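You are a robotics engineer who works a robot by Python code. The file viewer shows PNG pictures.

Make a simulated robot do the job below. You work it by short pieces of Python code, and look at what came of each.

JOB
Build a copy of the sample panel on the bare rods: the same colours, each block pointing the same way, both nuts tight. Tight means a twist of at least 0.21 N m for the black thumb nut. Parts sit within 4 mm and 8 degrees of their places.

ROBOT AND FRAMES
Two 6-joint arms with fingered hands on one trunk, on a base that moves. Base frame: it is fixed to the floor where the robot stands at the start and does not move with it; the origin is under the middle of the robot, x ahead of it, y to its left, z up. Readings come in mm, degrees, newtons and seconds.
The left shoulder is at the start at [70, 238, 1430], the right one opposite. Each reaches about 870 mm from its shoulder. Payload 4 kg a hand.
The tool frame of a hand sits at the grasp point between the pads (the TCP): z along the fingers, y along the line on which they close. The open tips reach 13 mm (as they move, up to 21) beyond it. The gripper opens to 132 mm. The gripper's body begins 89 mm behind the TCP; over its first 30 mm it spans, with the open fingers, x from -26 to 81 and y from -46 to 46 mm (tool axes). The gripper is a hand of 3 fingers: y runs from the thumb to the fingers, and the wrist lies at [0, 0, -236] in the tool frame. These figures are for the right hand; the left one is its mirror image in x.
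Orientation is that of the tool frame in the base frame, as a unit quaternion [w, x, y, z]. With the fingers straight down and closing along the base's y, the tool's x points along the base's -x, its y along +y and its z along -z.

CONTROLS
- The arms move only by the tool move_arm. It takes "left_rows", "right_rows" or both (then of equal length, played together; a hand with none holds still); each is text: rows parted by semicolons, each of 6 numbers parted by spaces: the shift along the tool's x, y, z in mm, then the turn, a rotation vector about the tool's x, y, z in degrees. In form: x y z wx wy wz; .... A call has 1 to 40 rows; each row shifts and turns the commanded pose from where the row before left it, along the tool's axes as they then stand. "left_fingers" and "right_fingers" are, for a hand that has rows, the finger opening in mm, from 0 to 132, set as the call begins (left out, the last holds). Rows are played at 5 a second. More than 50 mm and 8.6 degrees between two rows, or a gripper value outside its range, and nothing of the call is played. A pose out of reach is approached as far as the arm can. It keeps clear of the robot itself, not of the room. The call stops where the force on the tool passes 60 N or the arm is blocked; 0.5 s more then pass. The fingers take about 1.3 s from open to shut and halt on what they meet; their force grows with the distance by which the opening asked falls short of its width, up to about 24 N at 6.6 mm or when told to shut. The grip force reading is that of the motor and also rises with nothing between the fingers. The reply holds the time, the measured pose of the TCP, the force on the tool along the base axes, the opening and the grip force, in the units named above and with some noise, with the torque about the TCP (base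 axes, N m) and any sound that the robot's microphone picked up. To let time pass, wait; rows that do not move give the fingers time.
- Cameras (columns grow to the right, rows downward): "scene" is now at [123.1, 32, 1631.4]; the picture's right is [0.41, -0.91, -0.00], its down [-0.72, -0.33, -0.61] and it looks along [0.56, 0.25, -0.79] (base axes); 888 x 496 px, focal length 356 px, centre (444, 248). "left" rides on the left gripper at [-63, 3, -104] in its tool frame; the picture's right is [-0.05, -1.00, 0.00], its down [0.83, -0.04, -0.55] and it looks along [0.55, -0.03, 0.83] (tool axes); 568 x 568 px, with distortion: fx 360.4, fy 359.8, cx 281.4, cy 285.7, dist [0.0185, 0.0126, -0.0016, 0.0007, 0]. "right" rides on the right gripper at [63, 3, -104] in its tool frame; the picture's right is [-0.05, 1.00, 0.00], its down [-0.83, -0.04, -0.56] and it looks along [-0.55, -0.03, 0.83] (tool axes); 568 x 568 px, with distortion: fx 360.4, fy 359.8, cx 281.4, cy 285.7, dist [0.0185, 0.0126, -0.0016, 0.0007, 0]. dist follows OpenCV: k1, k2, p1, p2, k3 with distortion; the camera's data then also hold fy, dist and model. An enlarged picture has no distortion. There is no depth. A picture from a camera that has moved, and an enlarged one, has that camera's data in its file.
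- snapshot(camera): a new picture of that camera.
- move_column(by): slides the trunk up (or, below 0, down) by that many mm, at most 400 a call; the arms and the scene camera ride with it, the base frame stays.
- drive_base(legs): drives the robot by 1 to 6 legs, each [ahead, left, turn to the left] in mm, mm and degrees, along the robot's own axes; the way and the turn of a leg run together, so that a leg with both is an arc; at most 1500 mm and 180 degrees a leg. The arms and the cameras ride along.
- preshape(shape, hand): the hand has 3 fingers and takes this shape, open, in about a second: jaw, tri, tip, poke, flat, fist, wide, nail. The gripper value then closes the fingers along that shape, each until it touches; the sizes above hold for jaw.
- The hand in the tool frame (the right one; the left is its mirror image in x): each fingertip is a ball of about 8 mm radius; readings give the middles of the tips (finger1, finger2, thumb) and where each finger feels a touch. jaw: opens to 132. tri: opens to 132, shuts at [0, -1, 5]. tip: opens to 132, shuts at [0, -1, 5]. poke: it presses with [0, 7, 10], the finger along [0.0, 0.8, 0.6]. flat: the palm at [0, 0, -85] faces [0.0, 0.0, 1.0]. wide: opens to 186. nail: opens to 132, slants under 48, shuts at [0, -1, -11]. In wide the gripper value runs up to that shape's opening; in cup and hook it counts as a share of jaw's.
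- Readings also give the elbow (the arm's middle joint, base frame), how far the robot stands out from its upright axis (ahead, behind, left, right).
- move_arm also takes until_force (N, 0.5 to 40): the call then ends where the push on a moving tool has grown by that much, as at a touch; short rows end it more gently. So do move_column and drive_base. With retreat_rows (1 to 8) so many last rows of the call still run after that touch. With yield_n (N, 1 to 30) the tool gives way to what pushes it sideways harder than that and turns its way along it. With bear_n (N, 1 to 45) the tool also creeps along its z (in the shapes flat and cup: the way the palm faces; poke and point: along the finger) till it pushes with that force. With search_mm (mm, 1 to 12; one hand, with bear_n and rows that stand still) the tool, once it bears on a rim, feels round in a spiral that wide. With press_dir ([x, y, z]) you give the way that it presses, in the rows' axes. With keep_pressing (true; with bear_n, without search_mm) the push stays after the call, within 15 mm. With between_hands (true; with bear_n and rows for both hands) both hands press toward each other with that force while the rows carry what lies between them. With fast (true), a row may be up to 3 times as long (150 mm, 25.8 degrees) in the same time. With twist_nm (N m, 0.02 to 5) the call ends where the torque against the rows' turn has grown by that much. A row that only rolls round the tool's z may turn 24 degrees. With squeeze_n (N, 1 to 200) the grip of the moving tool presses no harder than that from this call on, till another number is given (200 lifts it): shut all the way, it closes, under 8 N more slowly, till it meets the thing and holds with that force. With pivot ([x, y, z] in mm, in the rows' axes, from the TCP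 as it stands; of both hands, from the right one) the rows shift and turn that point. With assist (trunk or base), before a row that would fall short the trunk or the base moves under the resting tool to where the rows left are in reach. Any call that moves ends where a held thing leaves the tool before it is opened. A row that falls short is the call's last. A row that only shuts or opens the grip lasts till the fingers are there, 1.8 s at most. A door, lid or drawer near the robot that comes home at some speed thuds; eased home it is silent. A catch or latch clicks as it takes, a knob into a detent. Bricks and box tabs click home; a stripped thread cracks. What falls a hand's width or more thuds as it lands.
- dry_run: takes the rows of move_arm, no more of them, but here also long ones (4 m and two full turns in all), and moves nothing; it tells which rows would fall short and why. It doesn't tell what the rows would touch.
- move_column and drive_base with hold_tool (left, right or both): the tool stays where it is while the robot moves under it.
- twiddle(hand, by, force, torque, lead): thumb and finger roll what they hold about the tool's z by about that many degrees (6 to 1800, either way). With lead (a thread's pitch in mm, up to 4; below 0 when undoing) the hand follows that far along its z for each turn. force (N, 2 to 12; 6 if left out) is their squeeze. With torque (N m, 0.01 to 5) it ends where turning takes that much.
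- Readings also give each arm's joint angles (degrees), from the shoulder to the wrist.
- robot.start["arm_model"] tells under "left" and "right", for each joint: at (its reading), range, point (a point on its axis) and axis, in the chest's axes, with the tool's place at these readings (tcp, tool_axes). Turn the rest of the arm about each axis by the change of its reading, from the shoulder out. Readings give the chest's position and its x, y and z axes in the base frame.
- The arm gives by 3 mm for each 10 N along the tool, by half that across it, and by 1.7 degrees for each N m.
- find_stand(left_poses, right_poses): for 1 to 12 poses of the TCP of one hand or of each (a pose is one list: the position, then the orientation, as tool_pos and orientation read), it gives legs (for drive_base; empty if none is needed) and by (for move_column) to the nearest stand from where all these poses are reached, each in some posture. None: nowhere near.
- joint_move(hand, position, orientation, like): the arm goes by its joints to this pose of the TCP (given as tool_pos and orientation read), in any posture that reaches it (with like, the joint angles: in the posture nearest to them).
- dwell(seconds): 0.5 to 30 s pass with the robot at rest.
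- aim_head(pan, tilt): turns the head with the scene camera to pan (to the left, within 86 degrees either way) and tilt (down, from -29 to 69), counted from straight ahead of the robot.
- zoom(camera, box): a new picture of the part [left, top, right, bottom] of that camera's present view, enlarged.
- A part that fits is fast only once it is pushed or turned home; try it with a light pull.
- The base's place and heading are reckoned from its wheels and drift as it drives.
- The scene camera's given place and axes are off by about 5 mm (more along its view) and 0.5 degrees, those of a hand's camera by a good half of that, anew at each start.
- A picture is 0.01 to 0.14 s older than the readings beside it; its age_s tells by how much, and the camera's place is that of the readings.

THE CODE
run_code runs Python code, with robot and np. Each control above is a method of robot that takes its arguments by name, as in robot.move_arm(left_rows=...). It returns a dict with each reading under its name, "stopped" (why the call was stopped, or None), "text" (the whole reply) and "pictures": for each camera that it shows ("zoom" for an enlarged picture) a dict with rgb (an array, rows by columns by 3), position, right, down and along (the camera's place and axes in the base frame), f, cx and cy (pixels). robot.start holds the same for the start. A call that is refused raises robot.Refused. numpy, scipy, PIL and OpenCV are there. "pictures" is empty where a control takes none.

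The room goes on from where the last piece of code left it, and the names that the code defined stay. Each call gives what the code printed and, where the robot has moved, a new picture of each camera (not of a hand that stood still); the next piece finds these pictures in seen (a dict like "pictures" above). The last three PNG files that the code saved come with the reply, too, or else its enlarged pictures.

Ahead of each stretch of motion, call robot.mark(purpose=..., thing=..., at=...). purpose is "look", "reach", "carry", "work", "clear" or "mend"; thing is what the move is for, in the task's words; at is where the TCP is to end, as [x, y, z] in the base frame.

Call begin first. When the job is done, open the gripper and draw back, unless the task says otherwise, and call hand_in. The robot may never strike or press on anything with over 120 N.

Request:
begin()

```text
The code runs in /workdir/runs/start0.
time: 0.0
left_tool_pos: [308.5, 325.6, 1275.0]
left_orientation: [-0.001, -0.001, 1.0, 0.0]
left_ft_force: [-0.4, -1.2, 0.0]
left_torque: [0.01, 0.02, 0.02]
left_finger_gap: 131.8
left_grip_force: 0.0
left_shape: jaw
left_fingertips: [[-12.7, 74.0, 5.2], [11.6, 73.8, 5.4], [-0.3, -74.9, 4.2]]
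left_joint angles: [13.8, 104.9, 0.0, 141.8, -70.1, 87.2, -40.5]
left_elbow: [80.0, 546.5, 1514.4]
right_tool_pos: [411.3, -362.5, 1159.9]
right_orientation: [-0.001, 0.0, 1.0, 0.0]
right_ft_force: [-0.5, -0.5, 0.7]
right_torque: [-0.04, -0.01, -0.02]
right_finger_gap: 131.7
right_grip_force: 0.1
right_shape: jaw
right_fingertips: [[11.9, 73.3, 5.1], [-12.3, 74.2, 5.5], [0.2, -74.6, 3.3]]
right_joint angles: [-28.0, 136.6, 0.0, 121.7, -63.8, 42.5, 122.2]
right_elbow: [208.3, -454.5, 1620.3]
trunk travel left (down, up): [-875.0, 65.0]
robot x, y, heading: [1.3, 0.6, -0.3]
stands out: [468.0, 235.0, 624.0, 536.0]
chest position: [3.5, -1.1, 1429.6]
chest axes: [[1.0, 0.0, -0.0018], [0.0, 1.0, -0.0002], [0.0018, 0.0002, 1.0]]
head pan, tilt: [24.3, 52.3]
at 0 s; pictures: scene, right, left
```

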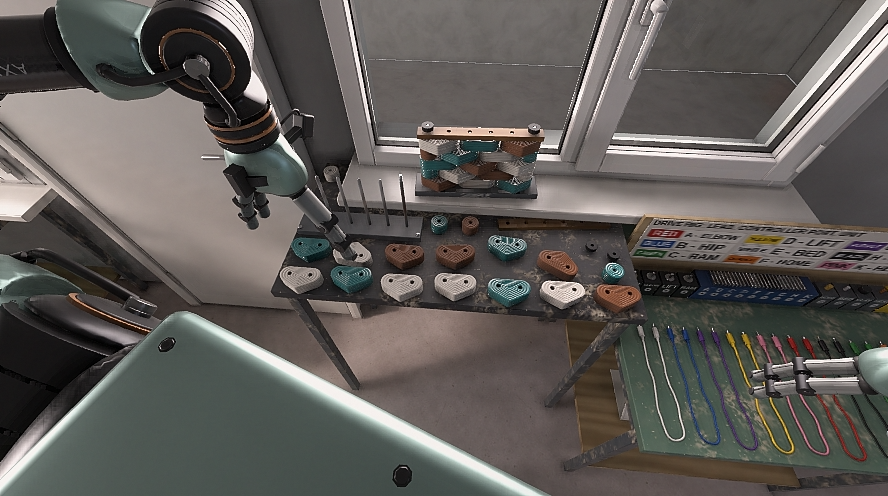

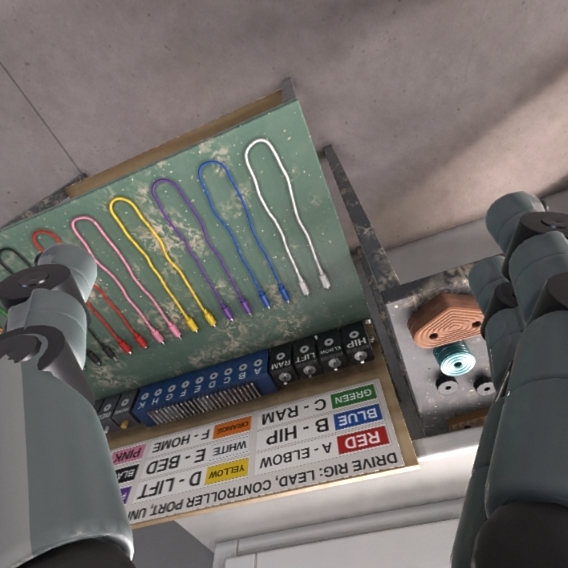

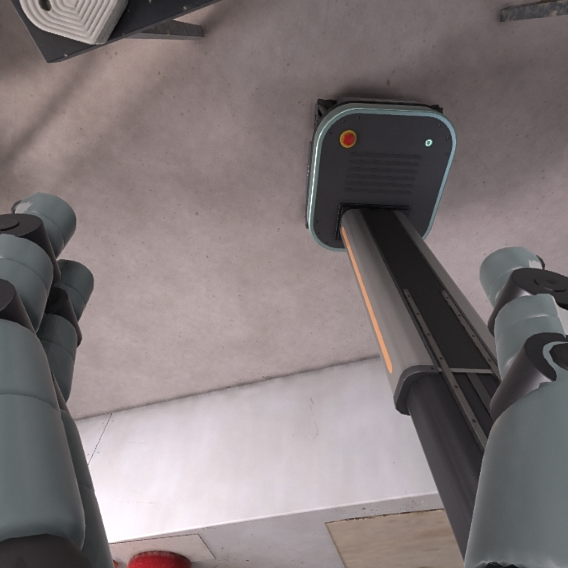

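```python
import json
print(robot.start.keys())
print({k:(v if k!='rgb' else v.shape) for k,v in robot.start['pictures']['scene'].items()})
print(robot.start['arm_model'])
from PIL import Image
def zsave(cam,box,name):
    r=robot.zoom(camera=cam,box=box)
    p=r['pictures']['zoom']
    Image.fromarray(p['rgb']).save(name)
    print({k:(v if k!='rgb' else v.shape) for k,v in p.items()})
    return p
z1=zsave('scene',[405,110,553,210],'z1.png')
z2=zsave('scene',[270,160,470,310],'z2.png')
z3=zsave('scene',[450,190,650,325],'z3.png')
```

```text
dict_keys(['stopped', 'text', 'time', 'left_tool_pos', 'left_orientation', 'left_ft_force', 'left_torque', 'left_finger_gap', 'left_grip_force', 'left_shape', 'left_fingertips', 'left_joint angles', 'left_elbow', 'right_tool_pos', 'right_orientation', 'right_ft_force', 'right_torque', 'right_finger_gap', 'right_grip_force', 'right_shape', 'right_fingertips', 'right_joint angles', 'right_elbow', 'trunk travel left (down, up)', 'robot x, y, heading', 'stands out', 'chest position', 'chest axes', 'head pan, tilt', 'pictures', 'arm_model'])
{'position': array([ 123.1,   32. , 1631.4]), 'right': array([ 4.114e-01, -9.115e-01, -6.000e-04]), 'down': array([-0.7218, -0.3254, -0.6108]), 'along': array([ 0.5565,  0.2517, -0.7918]), 'f': 355.9, 'cx': 444.0, 'cy': 248.0, 'age_s': 0.052, 'rgb': (496, 888, 3)}
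{'left': {'at': [13.79, 104.86, 0.0, 141.79, -70.06, 87.23, -40.54], 'range': [[-66.0, 170.0], [-23.0, 147.0], [0.0, 0.0], [2.0, 144.0], [-164.0, 164.0], [-115.0, 115.0], [-172.0, 172.0]], 'point': [[67.5, 167.6, 0.6], [67.5, 237.4, 0.6], [61.6, 330.4, 24.5], [76.8, 547.3, 87.6], [164.0, 488.5, 93.1], [303.2, 325.6, 83.0], [303.3, 325.6, 28.0]], 'axis': [[0.0, -1.0, -0.0002], [0.9707, 0.0, 0.2401], [0.0, 0.0, 0.0], [0.2321, 0.2566, -0.9382], [-0.6489, 0.7594, 0.0472], [0.7603, 0.6495, 0.0023], [-0.0025, -0.0006, 1.0]], 'slides': [False, False, False, False, False, False, False], 'tcp': [303.7, 325.7, -153.4], 'tool_axes': [[-1.0, 0.0006, -0.0025], [0.0006, 1.0, 0.0006], [0.0025, 0.0006, -1.0]]}, 'right': {'at': [-27.99, 136.57, 0.0, 121.71, -63.78, 42.54, 122.25], 'range': [[-66.0, 170.0], [-23.0, 147.0], [0.0, 0.0], [2.0, 144.0], [-164.0, 164.0], [-115.0, 115.0], [-172.0, 172.0]], 'point': [[67.5, -168.1, 0.5], [67.5, -237.9, 0.5], [100.1, -304.0, 62.2], [202.8, -458.3, 192.2], [283.2, -439.3, 127.0], [406.2, -361.8, -30.7], [406.4, -361.7, -85.7]], 'axis': [[0.0, -1.0, -0.0002], [-0.8839, -0.0001, 0.4677], [0.0, 0.0, 0.0], [0.3216, 0.7261, 0.6078], [0.5734, 0.3615, -0.7352], [-0.5339, 0.8456, -0.0007], [0.0024, 0.0007, -1.0]], 'slides': [False, False, False, False, False, False, False], 'tcp': [406.8, -361.6, -267.1], 'tool_axes': [[-1.0, -0.0003, -0.0024], [-0.0003, 1.0, 0.0007], [0.0024, 0.0007, -1.0]]}}
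{'position': array([ 123.1,   32. , 1631.4]), 'right': array([ 4.114e-01, -9.115e-01, -6.000e-04]), 'down': array([-0.7218, -0.3254, -0.6108]), 'along': array([ 0.5565,  0.2517, -0.7918]), 'f': 1765.2, 'cx': 270.4, 'cy': 684.5, 'age_s': 0.052, 'rgb': (496, 888, 3)}
{'position': array([ 123.1,   32. , 1631.4]), 'right': array([ 4.114e-01, -9.115e-01, -6.000e-04]), 'down': array([-0.7218, -0.3254, -0.6108]), 'along': array([ 0.5565,  0.2517, -0.7918]), 'f': 1176.8, 'cx': 688.7, 'cy': 291.0, 'age_s': 0.052, 'rgb': (496, 888, 3)}
{'position': array([ 123.1,   32. , 1631.4]), 'right': array([ 4.114e-01, -9.115e-01, -6.000e-04]), 'down': array([-0.7218, -0.3254, -0.6108]), 'along': array([ 0.5565,  0.2517, -0.7918]), 'f': 1307.6, 'cx': 54.5, 'cy': 213.1, 'age_s': 0.052, 'rgb': (496, 888, 3)}
at 0 s; pictures: z1.png, z2.png, z3.png
```

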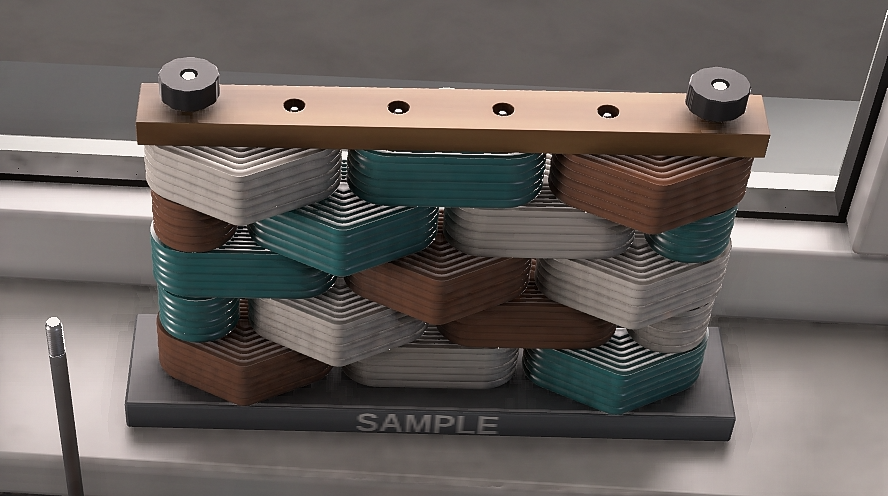

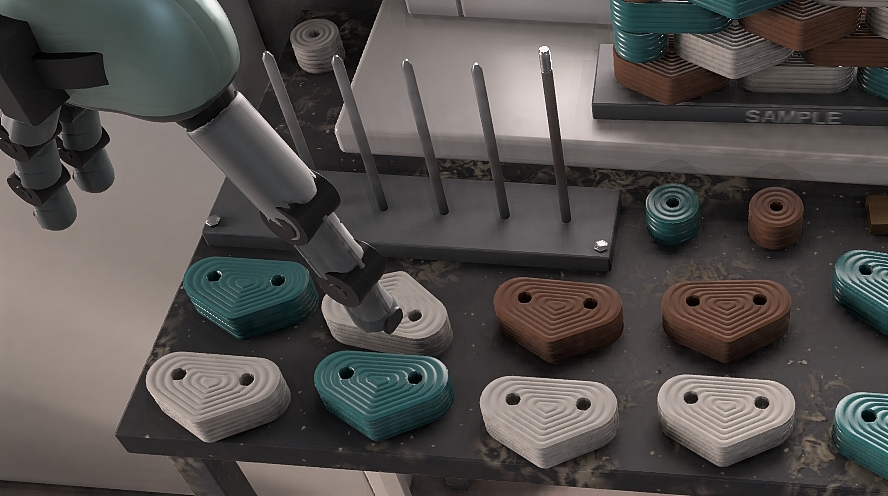

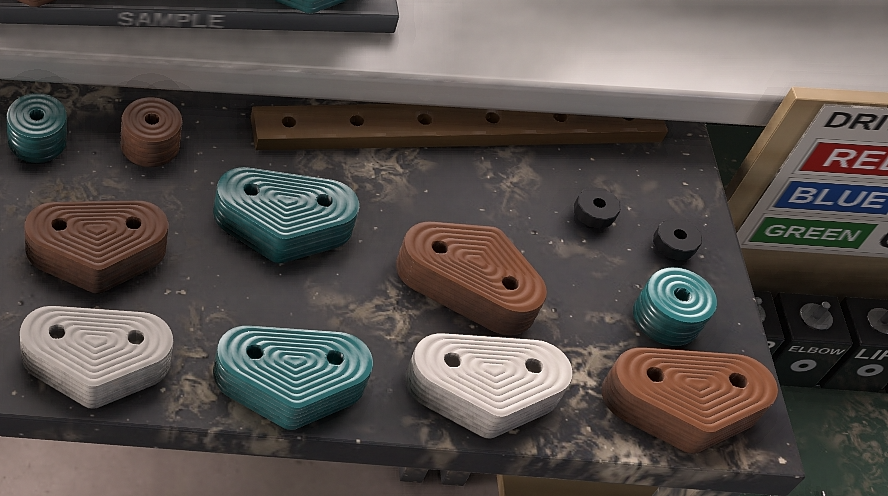

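```python
def zs(cam,box,name=None):
    r=robot.zoom(camera=cam,box=box)
    p=r['pictures']['zoom']
    if name: Image.fromarray(p['rgb']).save(name)
    return p
z4=zs('scene',[485,195,645,285],'z4.png')
z5=zs('scene',[290,155,450,245],'z5.png')
z6=zs('scene',[250,180,690,430],'z6.png')
```

```text
at 0 s; pictures: z4.png, z5.png, z6.png
```

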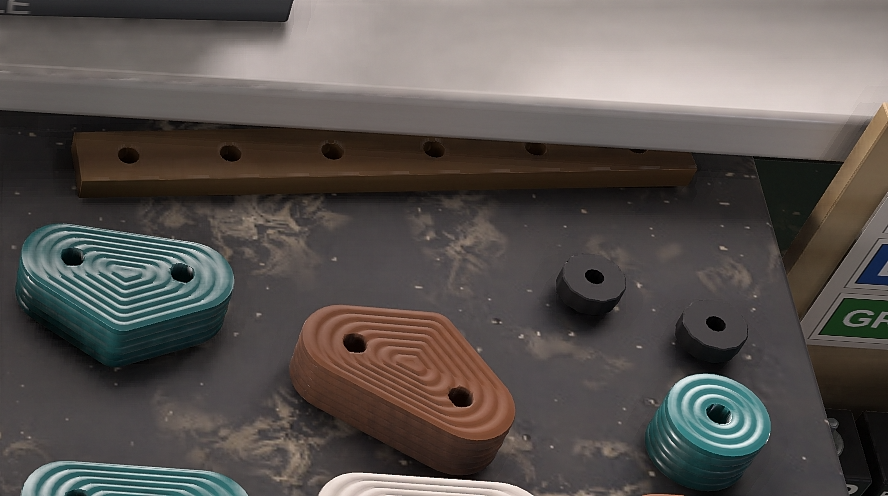

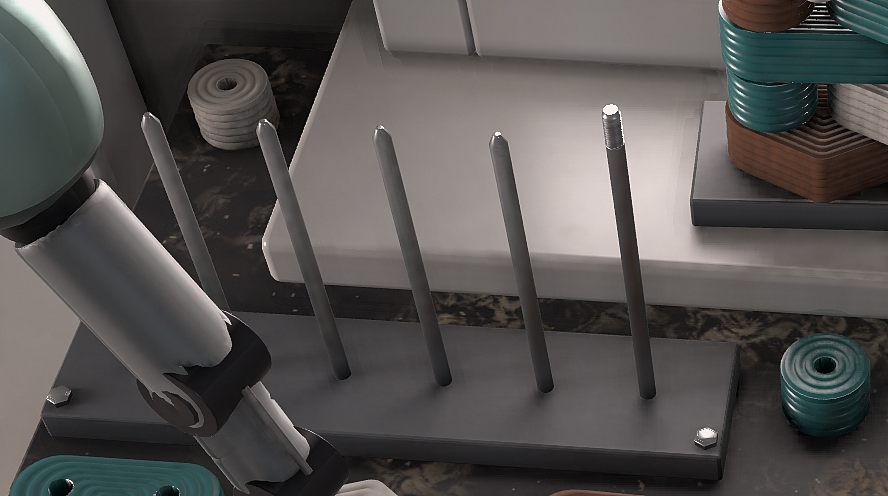

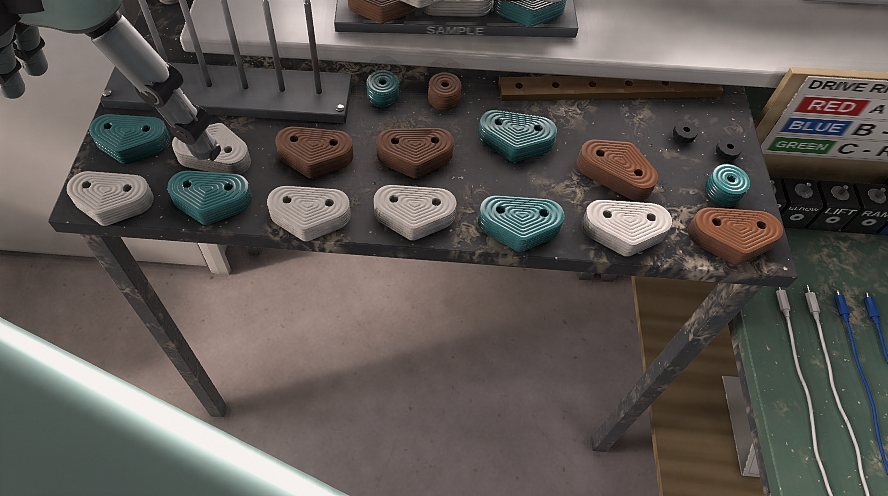

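```python
import cv2
def ray(p,u,v):
    if 'dist' in p and p.get('dist') is not None and np.any(np.array(p['dist'])!=0):
        K=np.array([[p['f'],0,p['cx']],[0,p.get('fy',p['f']),p['cy']],[0,0,1.]])
        xy=cv2.undistortPoints(np.array([[[u,v]]],float),K,np.array(p['dist'],float))[0,0]
    else:
        xy=np.array([(u-p['cx'])/p['f'],(v-p['cy'])/p.get('fy',p['f'])])
    d=np.array(p['along'])+xy[0]*np.array(p['right'])+xy[1]*np.array(p['down'])
    return np.array(p['position'],float),d/np.linalg.norm(d)
def onz(p,u,v,z):
    o,d=ray(p,u,v); return o+d*(z-o[2])/d[2]
def tri(*obs):
    A=np.zeros((3,3));b=np.zeros(3);rs=[]
    for p,u,v in obs:
        o,d=ray(p,u,v);M=np.eye(3)-np.outer(d,d);A+=M;b+=M@o;rs.append((o,M))
    X=np.linalg.solve(A,b)
    return X,[round(float(np.linalg.norm(M@(X-o))),1) for o,M in rs]
def proj(p,X):
    X=np.atleast_2d(np.array(X,float))-np.array(p['position'])
    c=np.stack([X@np.array(p['right']),X@np.array(p['down']),X@np.array(p['along'])],1)
    K=np.array([[p['f'],0,p['cx']],[0,p.get('fy',p['f']),p['cy']],[0,0,1.]])
    dist=np.array(p['dist'],float) if p.get('dist') is not None else np.zeros(5)
    return cv2.projectPoints(c.reshape(-1,1,3),np.zeros(3),np.zeros(3),K,dist)[0].reshape(-1,2)
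np.set_printoptions(precision=1,suppress=True,linewidth=150)
zr=zs('right',[380,260,520,460],'zr.png')
print({k:v for k,v in zr.items() if k!='rgb'})
zl=zs('left',[0,0,230,120],'zl.png')
print(onz(z6,218,416,0),onz(z6,601,450,0))
```

```text
{'position': array([ 348.4, -357.5, 1266.1]), 'right': array([ 0.1,  1. , -0. ]), 'down': array([ 0.8, -0. ,  0.6]), 'along': array([ 0.6, -0. , -0.8]), 'f': 1026.5, 'cx': -191.4, 'cy': 73.0, 'age_s': 0.043}
[387.2 579.5   0. ] [ 668.6 -217.5   -0. ]
at 0 s; pictures: zr.png, zl.png
```

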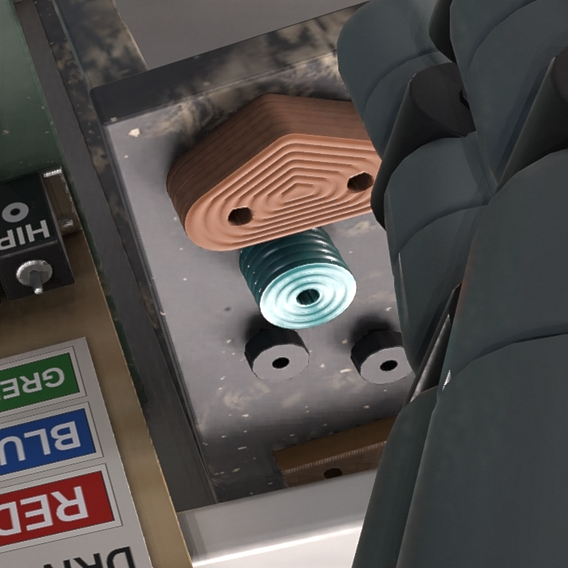

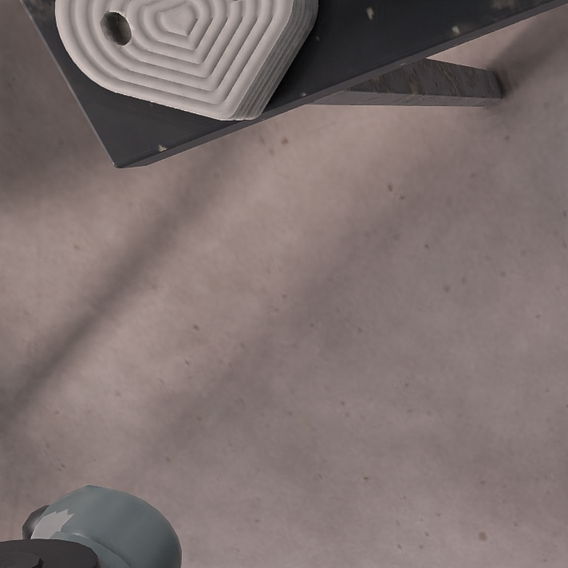

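```python
print('brown hole R',tri((z3,738,380),(zr,240,215)))
print('brown hole L',tri((z3,654,374),(zr,359,181)))
print('teal round',tri((z4,719,413),(zr,308,296)))
print('nut R',tri((z4,715,323),(zr,280,362)))
print('nut L',tri((z4,594,276),(zr,389,365)))
print('bar hole R',tri((z4,637,147),(zr,333,473)))
print('table FR',tri((z3,805,477),(zr,107,123)))
print('table FL',tri((z2,116,434),(zl,116,167)))
print('white hole L',tri((z2,178,374),(zl,117,28)))
```

```text
brown hole R (array([ 668. , -182.6,  924.4]), [5.7, 5.7])
brown hole L (array([ 650.6, -134.6,  924.8]), [5.8, 5.8])
teal round (array([ 720.4, -141.6,  924.5]), [5.6, 5.6])
nut R (array([ 784.2, -136.4,  909.3]), [5.3, 5.3])
nut L (array([787.2, -80.8, 911.3]), [5.4, 5.4])
bar hole R (array([882.6, -86.1, 907.1]), [4.9, 4.9])
table FR (array([ 636.1, -237.5,  895.2]), [5.9, 5.9])
table FL (array([339.9, 568.8, 928.7]), [4.1, 4.1])
white hole L (array([386.6, 541.3, 955.7]), [3.6, 3.6])
at 0 s; pictures: none, as the robot has not moved
```

```python
th=np.radians(19.7)
RT=np.array([[np.cos(th),np.sin(th),0],[-np.sin(th),np.cos(th),0],[0,0,1]])
def T(X): return RT@np.array(X)
ZT=905
holes={'T1':(z2,217,276,278,281),'B1':(z2,525,297,590,303),'B2':(z2,692,300,760,300),'W1':(z2,178,374,246,379),'T2':(z2,346,374,415,378),'W2':(z2,513,399,583,404),'W3':(z2,690,397,761,402),
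'T3':(z3,251,189,324,200),'B3':(z3,439,246,510,283),'T4':(z3,255,351,335,358),'W4':(z3,452,360,533,365),'B4':(z3,654,374,738,380)}
for k,(p,a,b,c,d) in holes.items():
    A=T(onz(p,a,b,ZT+30));B=T(onz(p,c,d,ZT+30))
    print(k,(A+B)/2,np.linalg.norm(A-B).round(1),np.degrees(np.arctan2(-(A-B)[0],(A-B)[1])).round(1))
print('rounds',T(onz(z5,226,83,ZT+30)),T(onz(z5,826,364,ZT+30)),T(onz(z3,151,119,ZT+30)),T(onz(z4,719,413,ZT+30)))
print('nuts',T(onz(z4,715,323,ZT+14)),T(onz(z4,594,276,ZT+14)))
print('bar',[T(onz(z4,u,v,ZT+12)) for u,v in [(128,155),(230,152),(332,150),(433,148),(536,147),(637,146)]])
print('table',T(onz(z2,116,434,ZT)),T(onz(z3,805,477,ZT)),T(onz(z5,207,45,ZT)))
feet=[(342,376),(443,383),(545,389),(647,396)];tips=[(264,120),(380,126),(498,132),(611,108)]
for f,t in zip(feet,tips):
    F=onz(z5,*f,ZT+15);o,d=ray(z5,*t); s=np.dot((F-o)[:2],d[:2])/np.dot(d[:2],d[:2]); print('rod',T(F),T(o+s*d))
print('base',[T(onz(z5,u,v,ZT+15)) for u,v in [(42,417),(722,459),(740,344)]])
# sill by rod pitch scale on the sample
for z in (1000,1050,1100,1150,1200):
    A=T(onz(z1,294,104,z+0));B=T(onz(z1,607,111,z));print(z,A,B,np.linalg.norm(A-B)/3)
for z in (950,980,1010,1040):
    print('sill',z,T(onz(z5,264,245,z)),T(onz(z4,860,118,z)),T(onz(z5,376,50,z)),'samplebase',T(onz(z1,126,426,z)),T(onz(z1,732,440,z)))
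```

```text
T1 [647.5 364.6 935. ] 47.3 -1.3
B1 [645.9 128.6 935. ] 49.0 -2.0
B2 [655.9   3.8 935. ] 50.5 4.6
W1 [559.1 362.4 935. ] 49.4 -0.3
T2 [569.  243.5 935. ] 49.5 0.6
W2 [557.4 122.1 935. ] 49.3 -0.2
W3 [568.9  -1.2 935. ] 49.6 -0.2
T3 [ 690.7 -124.5  935. ] 49.5 -6.6
B3 [ 641.8 -244.4  935. ] 50.2 -31.6
T4 [ 563.5 -125.6  935. ] 49.3 -1.3
W4 [ 567.4 -247.1  935. ] 49.4 0.4
B4 [ 566.9 -370.1  935. ] 50.4 -0.3
rounds [927.  392.2 935. ] [750.2  51.5 935. ] [751.9 -29.7 935. ] [ 629.1 -374.9  935. ]
nuts [ 690.6 -391.9  919. ] [ 713.8 -342.   919. ]
bar [array([ 773.4, -130.1,  917. ]), array([ 779.3, -179.6,  917. ]), array([ 784.6, -229.2,  917. ]), array([ 789.8, -278.4,  917. ]), array([ 794.5, -328.6,  917. ]), array([ 799.1, -377.8,  917. ])]
table [524.3 430.7 905. ] [ 519.8 -436.3  905. ] [993.1 429.5 905. ]
rod [737.2 285.7 920. ] [ 737.4  285.3 1081. ]
rod [736.6 236.  920. ] [ 736.8  235.6 1081.7]
rod [736.7 186.3 920. ] [ 736.9  185.7 1081.8]
rod [736.2 136.7 920. ] [ 736.3  136.5 1098.6]
base [array([700.2, 421.9, 920. ]), array([700.3,  96.1, 920. ]), array([773.3,  96. , 920. ])]
1000 [1055.6   49.3 1000. ] [1063.4 -139.3 1000. ] 62.91275319254229
1050 [ 982.    44.5 1050. ] [ 989.2 -129.2 1050. ] 57.93074866351611
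1100 [ 908.5   39.7 1100. ] [ 915.1 -119.  1100. ] 52.94874413448997
1150 [ 834.9   34.9 1150. ] [ 840.9 -108.9 1150. ] 47.96673960546381
1200 [ 761.4   30.1 1200. ] [ 766.7  -98.8 1200. ] 42.98473507643766
sill 950 [792.8 331.8 950. ] [ 794.3 -468.8  950. ] [942.6 310.6 950. ] samplebase [823.1 124.6 950. ] [ 838.6 -206.5  950. ]
sill 980 [763.5 316.7 980. ] [ 764.9 -448.6  980. ] [906.7 296.5 980. ] samplebase [792.5 118.6 980. ] [ 807.3 -197.9  980. ]
sill 1010 [ 734.1  301.6 1010. ] [ 735.5 -428.5 1010. ] [ 870.7  282.3 1010. ] samplebase [ 761.8  112.6 1010. ] [ 775.9 -189.3 1010. ]
sill 1040 [ 704.8  286.5 1040. ] [ 706.2 -408.4 1040. ] [ 834.8  268.1 1040. ] samplebase [ 731.1  106.6 1040. ] [ 744.6 -180.7 1040. ]
at 0 s; pictures: none, as the robot has not moved
```

```python
from scipy.spatial.transform import Rotation as Rot
from scipy.optimize import least_squares
AM=robot.start['arm_model']
JI=[0,1,3,4,5,6]
def _rod(a,t):
    K=np.array([[0,-a[2],a[1]],[a[2],0,-a[0]],[-a[1],a[0],0]]);return np.eye(3)+np.sin(t)*K+(1-np.cos(t))*K@K
def fk(h,q,full=False):
    m=AM[h];R=np.eye(3);t=np.zeros(3);ax=[];pt=[]
    for k,j in enumerate(JI):
        a=np.array(m['axis'][j]);a=a/np.linalg.norm(a);p=np.array(m['point'][j])
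        ax.append(R@a);pt.append(R@p+t)
        Rj=_rod(a,np.radians(q[k]-m['at'][j]));t=R@(p-Rj@p)+t;R=R@Rj
    P=R@np.array(m['tcp'])+t;Q=R@np.array(m['tool_axes']).T
    return (P,Q,np.array(ax),np.array(pt)) if full else (P,Q)
def lims(h): return np.array([AM[h]['range'][j] for j in JI])
def ik(h,P,Q,q0,it=60):
    q=np.array(q0,float)
    for i in range(it):
        p,R,ax,pt=fk(h,q,True)
        e=np.r_[P-p,200*Rot.from_matrix(Q@R.T).as_rotvec()]
        if np.linalg.norm(e)<0.1: break
        J=np.r_[np.cross(ax,p-pt).T,200*ax.T]
        dq=np.degrees(J.T@np.linalg.solve(J@J.T+25*np.eye(6),e))
        dq*=min(1,20/np.abs(dq).max());q+=dq
    return q,np.linalg.norm(e)
def Rdown(yaw):
    # tool z down, tool y at heading yaw (deg)
    y=np.array([np.cos(np.radians(yaw)),np.sin(np.radians(yaw)),0]);z=np.array([0,0,-1.]);return np.stack([np.cross(y,z),y,z],1)
q0={h:np.array([AM[h]['at'][j] for j in JI]) for h in AM}
for h in AM:
    print(h,'range',lims(h).tolist())
    s=1 if h=='left' else -1
    for (x,y,z) in [(280,250,-500),(280,0,-500),(280,-100,-500),(450,250,-300),(450,0,-300),(450,-100,-300),(450,-200,-300),(450,-100,-420),(640,300,-400),(300,480,-500)]:
        out=[]
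        for yaw in (180,90,0,-90):
            q,e=ik(h,np.array([x,s*y,z]),Rdown(yaw),q0[h]);out.append(q[-1])
        print((x,s*y,z),q[:5],round(e,1),'j7 at yaw180,90,0,-90',np.array(out))
```

```text
left range [[-66.0, 170.0], [-23.0, 147.0], [2.0, 144.0], [-164.0, 164.0], [-115.0, 115.0], [-172.0, 172.0]]
(280, 250, -500) [ -23.9    4.6  126.6 -175.7  102.7] 0.0 j7 at yaw180,90,0,-90 [ 173.6  -87.2 -177.2 -267.2]
(280, 0, -500) [-44.5 279.5 110.  -63.5 -51.9] 0.1 j7 at yaw180,90,0,-90 [ 143.1   53.   -25.3 -115.4]
(280, -100, -500) [-48.3 272.5  93.9  96.1  42.3] 29.3 j7 at yaw180,90,0,-90 [  -6.6  -96.4 -186.5 -275. ]
(450, 250, -300) [-42.2 176.6 116.   -6.8  22. ] 0.0 j7 at yaw180,90,0,-90 [   4.  -86. -176. -266.]
(450, 0, -300) [-36.5 233.5 100.   60.4  48.1] 0.0 j7 at yaw180,90,0,-90 [ -10.8 -100.8 -190.8 -280.8]
(450, -100, -300) [-38.3 241.1  83.6  57.1  55.1] 0.0 j7 at yaw180,90,0,-90 [   6.8  -83.2 -173.2 -263.2]
(450, -200, -300) [ 33.5 301.2  58.4 132.8 104.2] 0.0 j7 at yaw180,90,0,-90 [  31.5  -58.5 -148.5 -242.4]
(450, -100, -420) [-65.6 231.2  74.6  33.3  36.1] 0.0 j7 at yaw180,90,0,-90 [  20.5  -69.5 -159.5 -249.5]
(640, 300, -400) [-80.4 173.4  51.6  -1.5  48.1] 0.0 j7 at yaw180,90,0,-90 [  -5.6  -95.6 -185.6 -275.6]
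(300, 480, -500) [ -34.2   69.9  106.8 -119.1   63. ] 0.0 j7 at yaw180,90,0,-90 [  38.3  -51.7 -141.6 -252.3]
right range [[-66.0, 170.0], [-23.0, 147.0], [2.0, 144.0], [-164.0, 164.0], [-115.0, 115.0], [-172.0, 172.0]]
(280, -250, -500) [ -78.7  175.5  126.6 -177.9   25.2] 0.0 j7 at yaw180,90,0,-90 [173.7 263.7 353.7  83.7]
(280, 0, -500) [-44.4 279.7 109.9 -63.6 -52. ] 0.0 j7 at yaw180,90,0,-90 [154.8 233.2 323.2  64.8]
(280, 100, -500) [-65.1 255.1  93.2 -99.2 -24.5] 13.8 j7 at yaw180,90,0,-90 [178.1 268.  355.3  83.8]
(450, -250, -300) [-42.2 176.7 116.   -6.6  22. ] 0.0 j7 at yaw180,90,0,-90 [  3.9  93.9 183.9 -86.1]
(450, 0, -300) [-36.5 233.6  99.9  60.4  48.1] 0.0 j7 at yaw180,90,0,-90 [ -10.7   79.3  169.3 -100.7]
(450, 100, -300) [-38.4 241.1  83.5  56.9  55.1] 0.0 j7 at yaw180,90,0,-90 [  7.   97.  187.  -83.1]
(450, 200, -300) [-52.9 238.7  58.2  36.9  59.2] 0.0 j7 at yaw180,90,0,-90 [ 31.7 121.7 211.7 -58.4]
(450, 100, -420) [-65.7 231.2  74.5  33.2  36.1] 0.1 j7 at yaw180,90,0,-90 [ 20.7 110.7 200.7 -69.3]
(640, -300, -400) [-80.4 173.4  51.6  -1.5  48.1] 0.1 j7 at yaw180,90,0,-90 [ -5.5  84.5 174.5 -95.5]
(300, -480, -500) [ -63.3  110.   106.8 -104.6   26. ] 0.0 j7 at yaw180,90,0,-90 [ 38.5 107.8 197.8 -51.6]
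at 0 s; pictures: none, as the robot has not moved
```

```python
def wrap(a): return (np.asarray(a)+180)%360-180
def iks(h,P,Q,n=None):
    L=lims(h);out=[]
    for s in ([0,100,110,-70,80,0],[-25,20,100,-160,90,0],[30,60,100,-110,90,0],[-30,135,100,-50,50,0],[60,100,100,-100,100,0]):
        q,e=ik(h,P,Q,s,40)
        if e>0.5: continue
        q=wrap(q)
        for qq in (q,wrap(q*[1,1,1,1,-1,1]+[0,0,0,180,0,180])):
            if (qq>=L[:,0]).all() and (qq<=L[:,1]).all() and not any(np.abs(qq-o).max()<2 for o in out): out.append(qq)
    return out
for h in ['left']:
    s=1
    for z in (-500,-400,-300,-200):
      for (x,y) in [(280,480),(280,350),(280,250),(280,100),(280,0),(450,350),(450,250),(450,100),(450,0),(450,-100),(450,-200),(640,300)]:
        S=iks(h,np.array([x,s*y,z]),Rdown(90))
        print((x,y,z),[o.round(0).tolist() for o in S if o[4]>0])
```

```text
(280, 480, -500) [[-46.0, 82.0, 109.0, -115.0, 50.0, -65.0], [-57.0, 98.0, 109.0, -111.0, 36.0, -56.0]]
(280, 350, -500) [[-28.0, 40.0, 123.0, -145.0, 88.0, -70.0]]
(280, 250, -500) []
(280, 100, -500) []
(280, 0, -500) []
(450, 350, -500) [[7.0, 20.0, 94.0, -160.0, 101.0, -89.0]]
(450, 250, -500) []
(450, 100, -500) []
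(450, 0, -500) []
(450, -100, -500) []
(450, -200, -500) []
(640, 300, -500) []
(280, 480, -400) []
(280, 350, -400) [[-38.0, 90.0, 136.0, -119.0, 65.0, -37.0]]
(280, 250, -400) []
(280, 100, -400) []
(280, 0, -400) []
(450, 350, -400) []
(450, 250, -400) []
(450, 100, -400) []
(450, 0, -400) []
(450, -100, -400) []
(450, -200, -400) []
(640, 300, -400) []
(280, 480, -300) []
(280, 350, -300) []
(280, 250, -300) []
(280, 100, -300) []
(280, 0, -300) []
(450, 350, -300) []
(450, 250, -300) []
(450, 100, -300) []
(450, 0, -300) []
(450, -100, -300) []
(450, -200, -300) []
(640, 300, -300) []
(280, 480, -200) []
(280, 350, -200) []
(280, 250, -200) []
(280, 100, -200) []
(280, 0, -200) []
(450, 350, -200) []
(450, 250, -200) []
(450, 100, -200) []
(450, 0, -200) []
(450, -100, -200) []
(450, -200, -200) []
(640, 300, -200) []
at 0 s; pictures: none, as the robot has not moved
```

```python
def iks(h,P,Q,lim=True):
    L=lims(h);out=[]
    for s in ([0,100,110,-70,80,0],[-25,20,100,20,-90,0],[30,60,100,70,-90,0],[-30,135,100,-50,50,0],[20,0,80,0,-90,0]):
        q,e=ik(h,P,Q,s,40)
        if e>0.5: continue
        q=wrap(q)
        for qq in (q,wrap(q*[1,1,1,1,-1,1]+[0,0,0,180,0,180])):
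            if (not lim or ((qq>=L[:,0]).all() and (qq<=L[:,1]).all())) and not any(np.abs(qq-o).max()<2 for o in out): out.append(qq)
    return out
h='left'
for z in (-575,-450,-365,-250):
    print('z',z,' cols y=',list(range(700,-101,-50)))
    for x in range(700,149,-50):
        row=''
        for y in range(700,-101,-50):
            S=iks(h,np.array([x,y,z]),Rdown(90))
            c=''
            if any(o[1]<90 and o[4]<0 for o in S): c+='b'
            if any(o[1]<90 and o[4]>0 for o in S): c+='a'
            if any(o[1]>=90 for o in S): c+='U'
            row+=c.ljust(4,'.')
        print(x,row)
```

```text
z -575  cols y= [700, 650, 600, 550, 500, 450, 400, 350, 300, 250, 200, 150, 100, 50, 0, -50, -100]
700 ....................................................................
650 ....................................................................
600 ................................b...b...b...b.......................
550 ....................ba..b...b...b...b...b...b...b...b...ba..........
500 ............ba..ba..ba..ba..b...b...b...b...b...b...ba..............
450 ........ba..ba..ba..ba..ba..ba..b...b...b...b...ba..................
400 ....ba..ba..ba..ba..ba..ba..ba..b...b...b...b...ba..................
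350 ba..ba..ba..ba..ba..ba..ba..ba..b...b...b...ba......................
300 ba..ba..ba..ba..ba..ba..ba..ba..b...b...b...ba......................
250 ba..ba..ba..ba..ba..ba..ba..ba..b...b...b...........................
200 ba..ba..ba..ba..ba..ba..ba..ba..b...b...b...........................
150 ba..ba..ba......ba..ba..ba..ba..b...b...b...........................
z -450  cols y= [700, 650, 600, 550, 500, 450, 400, 350, 300, 250, 200, 150, 100, 50, 0, -50, -100]
700 ....................................................................
650 ............................b...b...b...b...b...b...................
600 ................b...b...b...b...b...b...b...b...b...b...............
550 ............ba..ba..ba..ba..b...b...b...b...b...ba..................
500 ....ba..ba..ba..ba..ba..ba..ba..b...b...b...b...ba..................
450 ba..ba..ba..ba..ba..ba..ba..ba..b...b...b...ba......................
400 ba..ba..ba..baU.baU.baU.baU.ba..ba..b...b...ba......................
350 ba..baU.baU.baU.baU.baU.baU.baU.ba......b...........................
300 baU.....................baU.baU.ba..b...ba..........................
250 ............................ba..ba..b...ba..........................
200 ................................ba..................................
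150 ....................................................................
z -365  cols y= [700, 650, 600, 550, 500, 450, 400, 350, 300, 250, 200, 150, 100, 50, 0, -50, -100]
700 ....................................................................
650 ....................b...b...b...b...b...b...b...b...b...............
600 ............b...ba..ba..b...b...b...b...b...b...b...ba..............
550 ........ba..ba..ba..ba..ba..........................................
500 ....ba..ba..baU.baU.baU.............................................
450 ba..baU.baU.baU.baU.baU.baU.........................................
400 baU.baU.baU.baU.baU.baU.baU.U.......................................
350 ........................baU.baU.....................................
300 ................................U...................................
250 ....................................................................
200 ....................................................................
150 ....................................................................
z -250  cols y= [700, 650, 600, 550, 500, 450, 400, 350, 300, 250, 200, 150, 100, 50, 0, -50, -100]
700 ................................b...b...b...b.......................
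650 ................b...b...b.......................b...b...............
600 ............b...ba..................................................
550 ....b...baU.U...U...................................................
500 b...baU.U...U...U...U...............................................
450 baU.baU.baU.baU.U...U...U...........................................
400 U...U...............baU.U...U.......................................
350 ............................baU.U...................................
300 ....................................................................
250 ....................................................................
200 ....................................................................
150 ....................................................................
at 0 s; pictures: none, as the robot has not moved
```

```python
import time
S0=robot.start['pictures']['scene'];L0=robot.start['pictures']['left'];R0=robot.start['pictures']['right']
print({k:v for k,v in L0.items() if k!='rgb'})
for z in (100,200,300):
    print(z,[onz(L0,u,v,z) for u,v in [(385,101),(311,170),(456,145),(335,250)]])
# bench
print('bench corner',tri((S0,643,452),(R0,294,99)))
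print('white lead plugs',tri((S0,638,327),(R0,328,287)),tri((S0,655,327),(R0,308,293)))
for z in (700,750,800):
    print(z,[T(onz(R0,u,v,z)) for u,v in [(294,99),(372,330),(75,195)]])
print('floor things',[T(onz(S0,u,v,0)) for u,v in [(566,469),(549,405),(355,388),(200,303),(360,318)]])
a=zs('scene',[540,300,888,496],'a.png')
b=zs('scene',[230,40,450,230],'b.png')
c=zs('scene',[0,100,380,350],'c.png')
```

```text
{'position': array([ 371.1,  329.3, 1377.4]), 'right': array([ 0.1, -1. , -0. ]), 'down': array([-0.8, -0. ,  0.6]), 'along': array([-0.6, -0. , -0.8]), 'f': 360.4, 'cx': 281.4, 'cy': 285.7, 'fy': 359.8, 'dist': array([ 0.,  0., -0.,  0.,  0.]), 'model': 'radial', 'age_s': 0.04}
100 [array([234.9,  -3.4, 100. ]), array([ 10.3, 207.8, 100. ]), array([ 115.5, -268.6,  100. ]), array([-299.3,   80.7,  100. ])]
200 [array([245.6,  22.6, 200. ]), array([ 38.5, 217.3, 200. ]), array([ 135.5, -221.8,  200. ]), array([-246.9,  100.1,  200. ])]
300 [array([256.2,  48.7, 300. ]), array([ 66.8, 226.8, 300. ]), array([ 155.5, -175. ,  300. ]), array([-194.4,  119.6,  300. ])]
bench corner (array([ 422.6, -339.1,  687.6]), [9.3, 9.3])
white lead plugs (array([ 744.7, -288.3,  691.8]), [5.7, 5.7]) (array([ 753.5, -327.4,  702. ]), [8.9, 8.9])
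700 [array([ 272.9, -462.7,  700. ]), array([ 727.6, -470.2,  700. ]), array([ 266.2, -837.9,  700. ])]
750 [array([ 267.1, -461.9,  750. ]), array([ 681.7, -468.8,  750. ]), array([ 261., -804.,  750.])]
800 [array([ 261.3, -461.2,  800. ]), array([ 635.8, -467.4,  800. ]), array([ 255.8, -770.1,  800. ])]
floor things [array([ 330.2, -473.1,    0. ]), array([ 563.5, -430.2,    0. ]), array([566.6, 421.6,   0. ]), array([ 922.2, 1320.3,    0. ]), array([904.4, 475.7,   0. ])]
at 0 s; pictures: a.png, b.png, c.png
```

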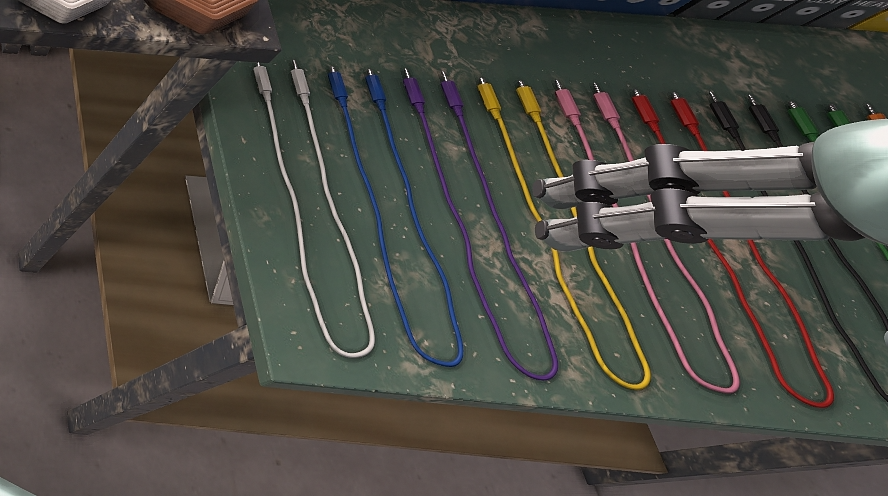

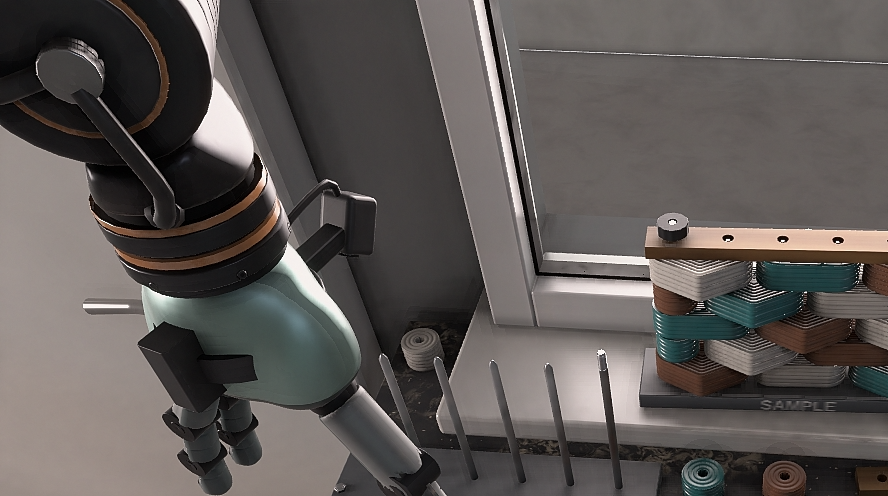

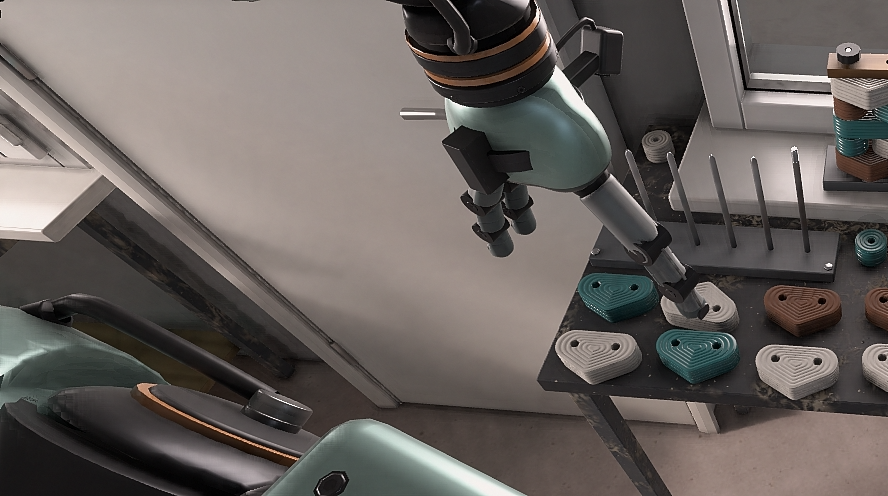

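```python
def quatR(q): return Rot.from_quat([q[1],q[2],q[3],q[0]]).as_matrix()
def Rquat(R):
    q=Rot.from_matrix(R).as_quat();return [float(q[3]),float(q[0]),float(q[1]),float(q[2])]
st=robot.start
def tool(r,h): return np.array(r[h+'_tool_pos'],float),quatR(r[h+'_orientation'])
def overlay(p,pts,name,scale=1):
    im=np.ascontiguousarray(p['rgb']).copy()
    if scale!=1: im=cv2.resize(im,None,fx=scale,fy=scale,interpolation=cv2.INTER_CUBIC)
    for k,X in pts.items():
        for u,v in proj(p,X):
            u,v=int(round((u+.5)*scale-.5)),int(round((v+.5)*scale-.5))
            cv2.circle(im,(u,v),3,(255,255,0),-1)
        cv2.putText(im,k,(u+5,v),0,0.45,(255,80,80),1)
    Image.fromarray(im).save(name)
P,Q=tool(st,'left')
pl=zs('scene',[150,40,400,270])
overlay(pl,{'cam':P+Q@[-63,3,-104],'tips':[P+Q@t for t in st['left_fingertips']],'palm':P+Q@[0,0,-85],'wrist':P+Q@[0,0,-236],'w2':P+Q@[0,0,-180]},'a.png')
P,Q=tool(st,'right')
pr=zs('scene',[700,300,888,440])
overlay(pr,{'cam':P+Q@[63,3,-104],'tips':[P+Q@t for t in st['right_fingertips']],'palm':P+Q@[0,0,-85]},'b.png')
```

```text
at 0 s; pictures: a.png, b.png
```

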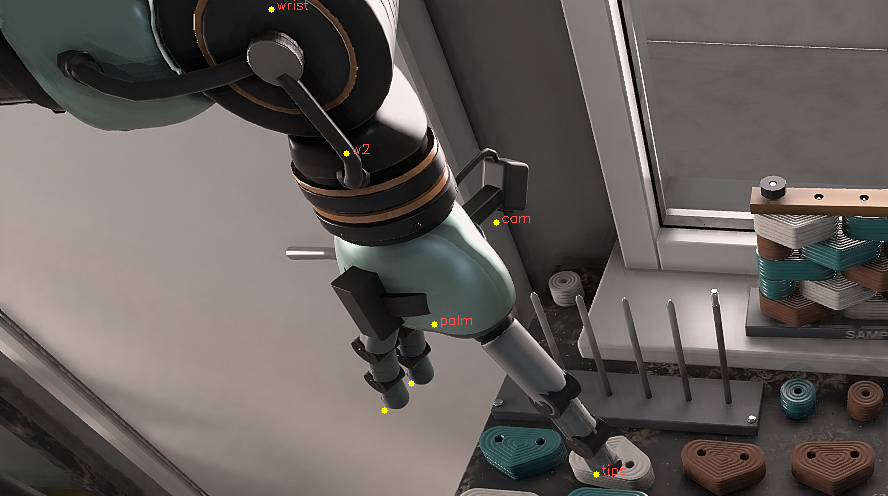

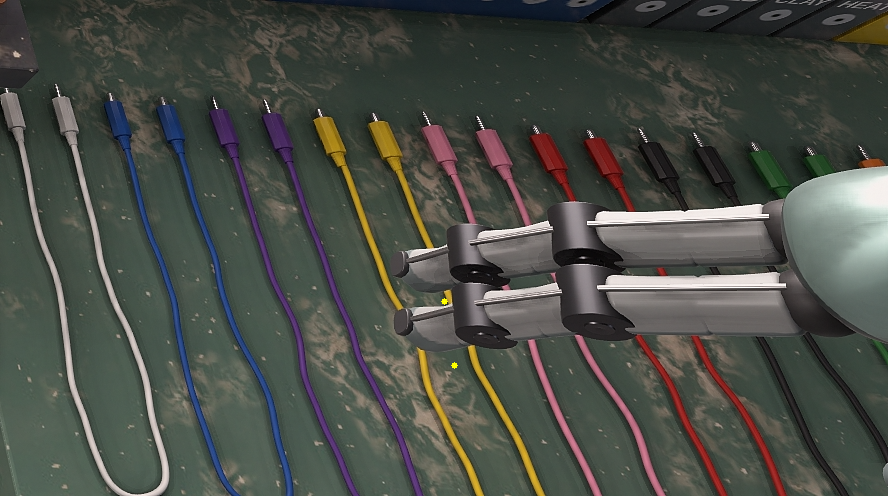

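```python
def rodv(a,t):
    K=np.array([[0,-a[2],a[1]],[a[2],0,-a[0]],[-a[1],a[0],0]]);return np.eye(3)+np.sin(t)[:,None,None]*K+(1-np.cos(t))[:,None,None]*(K@K)
m=AM['left']
g=np.stack(np.meshgrid(np.arange(-63,120,1.0),np.arange(-20,90,1.0),np.arange(18,141,1.5),indexing='ij'),-1).reshape(-1,3)
W=np.tile(np.array(m['point'][5]),(len(g),1));A=np.tile(np.array(m['axis'][4]),(len(g),1))
for k,j in ((2,3),(1,1),(0,0)):
    a=np.array(m['axis'][j]);a/=np.linalg.norm(a);p=np.array(m['point'][j]);t=np.radians(g[:,k]-m['at'][j])
    c,s_=np.cos(t)[:,None],np.sin(t)[:,None]
    rot=lambda v:v*c+np.cross(a,v)*s_+a*(v@a)[:,None]*(1-c)
    W=rot(W-p)+p;A=rot(A)
pitch=np.degrees(np.arccos(np.clip(A[:,2],-1,1)))   # axis points back to the elbow
ok=pitch<111
TC=W[ok]-[0,0,236]
GR=np.zeros((100,120,100),bool)
ii=np.round((TC-[-100,-200,-950])/10).astype(int);v=((ii>=0)&(ii<GR.shape)).all(1);GR[tuple(ii[v].T)]=True
from scipy import ndimage as ndi
GR=ndi.binary_erosion(ndi.binary_closing(GR),iterations=1)
def reach(stand,pt,cz,h='left'):
    X,Y,hd=stand;c,s=np.cos(np.radians(hd)),np.sin(np.radians(hd))
    dx,dy=pt[0]-X,pt[1]-Y;x=c*dx+s*dy;y=-s*dx+c*dy
    if h=='right': y=-y
    i=np.round((np.array([x,y,pt[2]-cz])-[-100,-200,-950])/10).astype(int)
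    return bool((i>=0).all() and (i<GR.shape).all() and GR[tuple(i)])
for z in (-570,-480,-400,-370,-350,-320):
    print('z',z,' y from 750 to -50 by 25')
    for x in range(700,249,-25):
        print(x,''.join('#' if reach((0,0,0),(x,y,z),0) else '.' for y in range(750,-51,-25)))
```

```text
z -570  y from 750 to -50 by 25
700 .................................
675 .................................
650 .................................
625 .................................
600 ..................######.........
575 ..............#############......
550 ............#################....
525 .........###################.....
500 ........####################.....
475 .......####################......
450 .....#####################.......
425 .....#####################.......
400 ....#####################........
375 ....#####################........
350 ..#######################........
325 ..######################.........
300 .#######################.........
275 .#######################.........
250 .#######################.........
z -480  y from 750 to -50 by 25
700 .................................
675 .................................
650 ...................#####.........
625 .............################....
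600 ............#################....
575 ..........##################.....
550 ........####################.....
525 ......#####################......
500 .....#####################.......
475 ....######################.......
450 ....#####################........
425 ..#######################........
400 .###################..##.........
375 .#######################.........
350 ########################.........
325 #######################..........
300 #####.......###########..........
275 ####.........##########..........
250 ##............#########..........
z -400  y from 750 to -50 by 25
700 .................................
675 .................................
650 .............################....
625 ...........##################....
600 .........###################.....
575 ........##########......####.....
550 ......#########..................
525 ....##########...................
500 ....##########...................
475 ...###########...................
450 ..#############..................
425 .##############..................
400 ################.................
375 ################.................
350 ####.........####................
325 #..............##................
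300 #...............##...............
275 ................##...............
250 .................................
z -370  y from 750 to -50 by 25
700 .................................
675 ..................#######........
650 .............################....
625 ..........##################.....
600 ........########.........###.....
575 .......########..................
550 .....########....................
525 ....########.....................
500 ...#########.....................
475 ..##########.....................
450 .############....................
425 .#############...................
400 ###############..................
375 #####......#####.................
350 ##............###................
325 #...............#................
300 ................##...............
275 .................................
250 .................................
z -350  y from 750 to -50 by 25
700 .................................
675 ................#########........
650 ............#################....
625 .........########........###.....
600 ........#######............#.....
575 .......######....................
550 .....######......................
525 ....######.......................
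500 ...########......................
475 ..#########......................
450 .############....................
425 ##############...................
400 ###############..................
375 ####........####.................
350 #..............##................
325 ................#................
300 .................................
275 .................................
250 .................................
z -320  y from 750 to -50 by 25
700 .................................
675 ................##########.......
650 ............########..#######....
625 .........#####...................
600 ........####.....................
575 ......#####......................
550 .....####........................
525 ....####.........................
500 ...#####.........................
475 ..#######........................
450 .###########.....................
425 #############....................
400 #####......###...................
375 ###..........###.................
350 #..............##................
325 .................................
300 .................................
275 .................................
250 .................................
at 0 s; pictures: none, as the robot has not moved
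```

```python
parts={'T1':(640,365),'W5':(640,245),'B1':(638,129),'W1':(551,362),'T2':(561,243),'W2':(549,122),'B2':(648,4),'W3':(561,-1),'Tr1':(750,51),'Br':(752,-30),'T3':(683,-124),'T4':(555,-126),'B3':(648,-240),'W4':(559,-247),'B4':(559,-370),'Tr2':(629,-375),'n1':(691,-392),'n2':(714,-342),'bar':(786,-254)}
CZ=1494
places=[(X,Y,z) for X in (728,746) for Y in (136,186,261,336,386) for z in (1020,1080,1135)]
res=[]
for hd in range(-75,1,5):
    for X in range(-100,330,10):
        for Y in range(-330,400,10):
            s=(X,Y,hd)
            if all(reach(s,p,CZ) for p in places):
                got=[k for k,v in parts.items() if reach(s,(*v,925),CZ) and reach(s,(*v,985),CZ)]
                got2=[k for k,v in parts.items() if reach(s,(*v,925),CZ-80) and reach(s,(*v,985),CZ-80) and k not in got]
                res.append((len(got),len(got2),s,got,got2))
for hd in range(-75,1,5):
    r=[x for x in res if x[2][2]==hd]
    if r:
        a=np.array([x[2] for x in r]);b=max(r,key=lambda x:(x[0]+.5*x[1]))
        print(hd,len(r),a.min(0)[:2],a.max(0)[:2],b)
```

```text
-55 3 [ 30 380] [ 40 390] (6, 1, (30, 380, -55), ['T1', 'W5', 'B1', 'W1', 'T2', 'W2'], ['W3'])
-50 20 [-50 150] [ 30 340] (8, 0, (-50, 150, -50), ['T1', 'W5', 'B1', 'T2', 'W2', 'B2', 'W3', 'T4'], [])
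-45 47 [-40  90] [ 10 290] (8, 1, (10, 220, -45), ['T1', 'W5', 'B1', 'W1', 'T2', 'W2', 'B2', 'W3'], ['T4'])
-40 59 [-30  30] [ 10 230] (8, 4, (0, 30, -40), ['T1', 'W5', 'B1', 'T2', 'W2', 'B2', 'W3', 'T4'], ['Tr1', 'Br', 'T3', 'W4'])
-35 51 [-10 -40] [ 30 190] (11, 2, (30, -20, -35), ['T1', 'W5', 'B1', 'T2', 'W2', 'B2', 'W3', 'Tr1', 'T3', 'T4', 'W4'], ['Br', 'B3'])
-30 42 [  0 -90] [ 70 150] (13, 0, (60, -70, -30), ['T1', 'W5', 'B1', 'T2', 'W2', 'B2', 'W3', 'Tr1', 'Br', 'T3', 'T4', 'B3', 'W4'], [])
-25 24 [  10 -140] [100 100] (12, 0, (80, -110, -25), ['T1', 'W5', 'B1', 'T2', 'W2', 'B2', 'W3', 'Tr1', 'Br', 'T3', 'T4', 'B3'], [])
-20 15 [  30 -200] [150  80] (12, 0, (120, -150, -20), ['T1', 'W5', 'B1', 'T2', 'W2', 'B2', 'W3', 'Tr1', 'Br', 'T3', 'T4', 'B3'], [])
-15 15 [  50 -230] [190  50] (11, 0, (180, -220, -15), ['T1', 'W5', 'B1', 'W2', 'B2', 'W3', 'Tr1', 'Br', 'T3', 'T4', 'bar'], [])
-10 10 [ 210 -280] [ 240 -220] (11, 0, (230, -250, -10), ['T1', 'W5', 'B1', 'W2', 'B2', 'W3', 'Tr1', 'Br', 'T3', 'T4', 'bar'], [])
-5 13 [  80 -300] [280  30] (10, 0, (270, -290, -5), ['T1', 'W5', 'B1', 'W2', 'B2', 'W3', 'Tr1', 'Br', 'T3', 'T4'], [])
0 4 [ 310 -310] [ 320 -290] (9, 0, (310, -300, 0), ['T1', 'W5', 'B1', 'W2', 'B2', 'W3', 'Tr1', 'Br', 'T3'], [])
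at 0 s; pictures: none, as the robot has not moved
```

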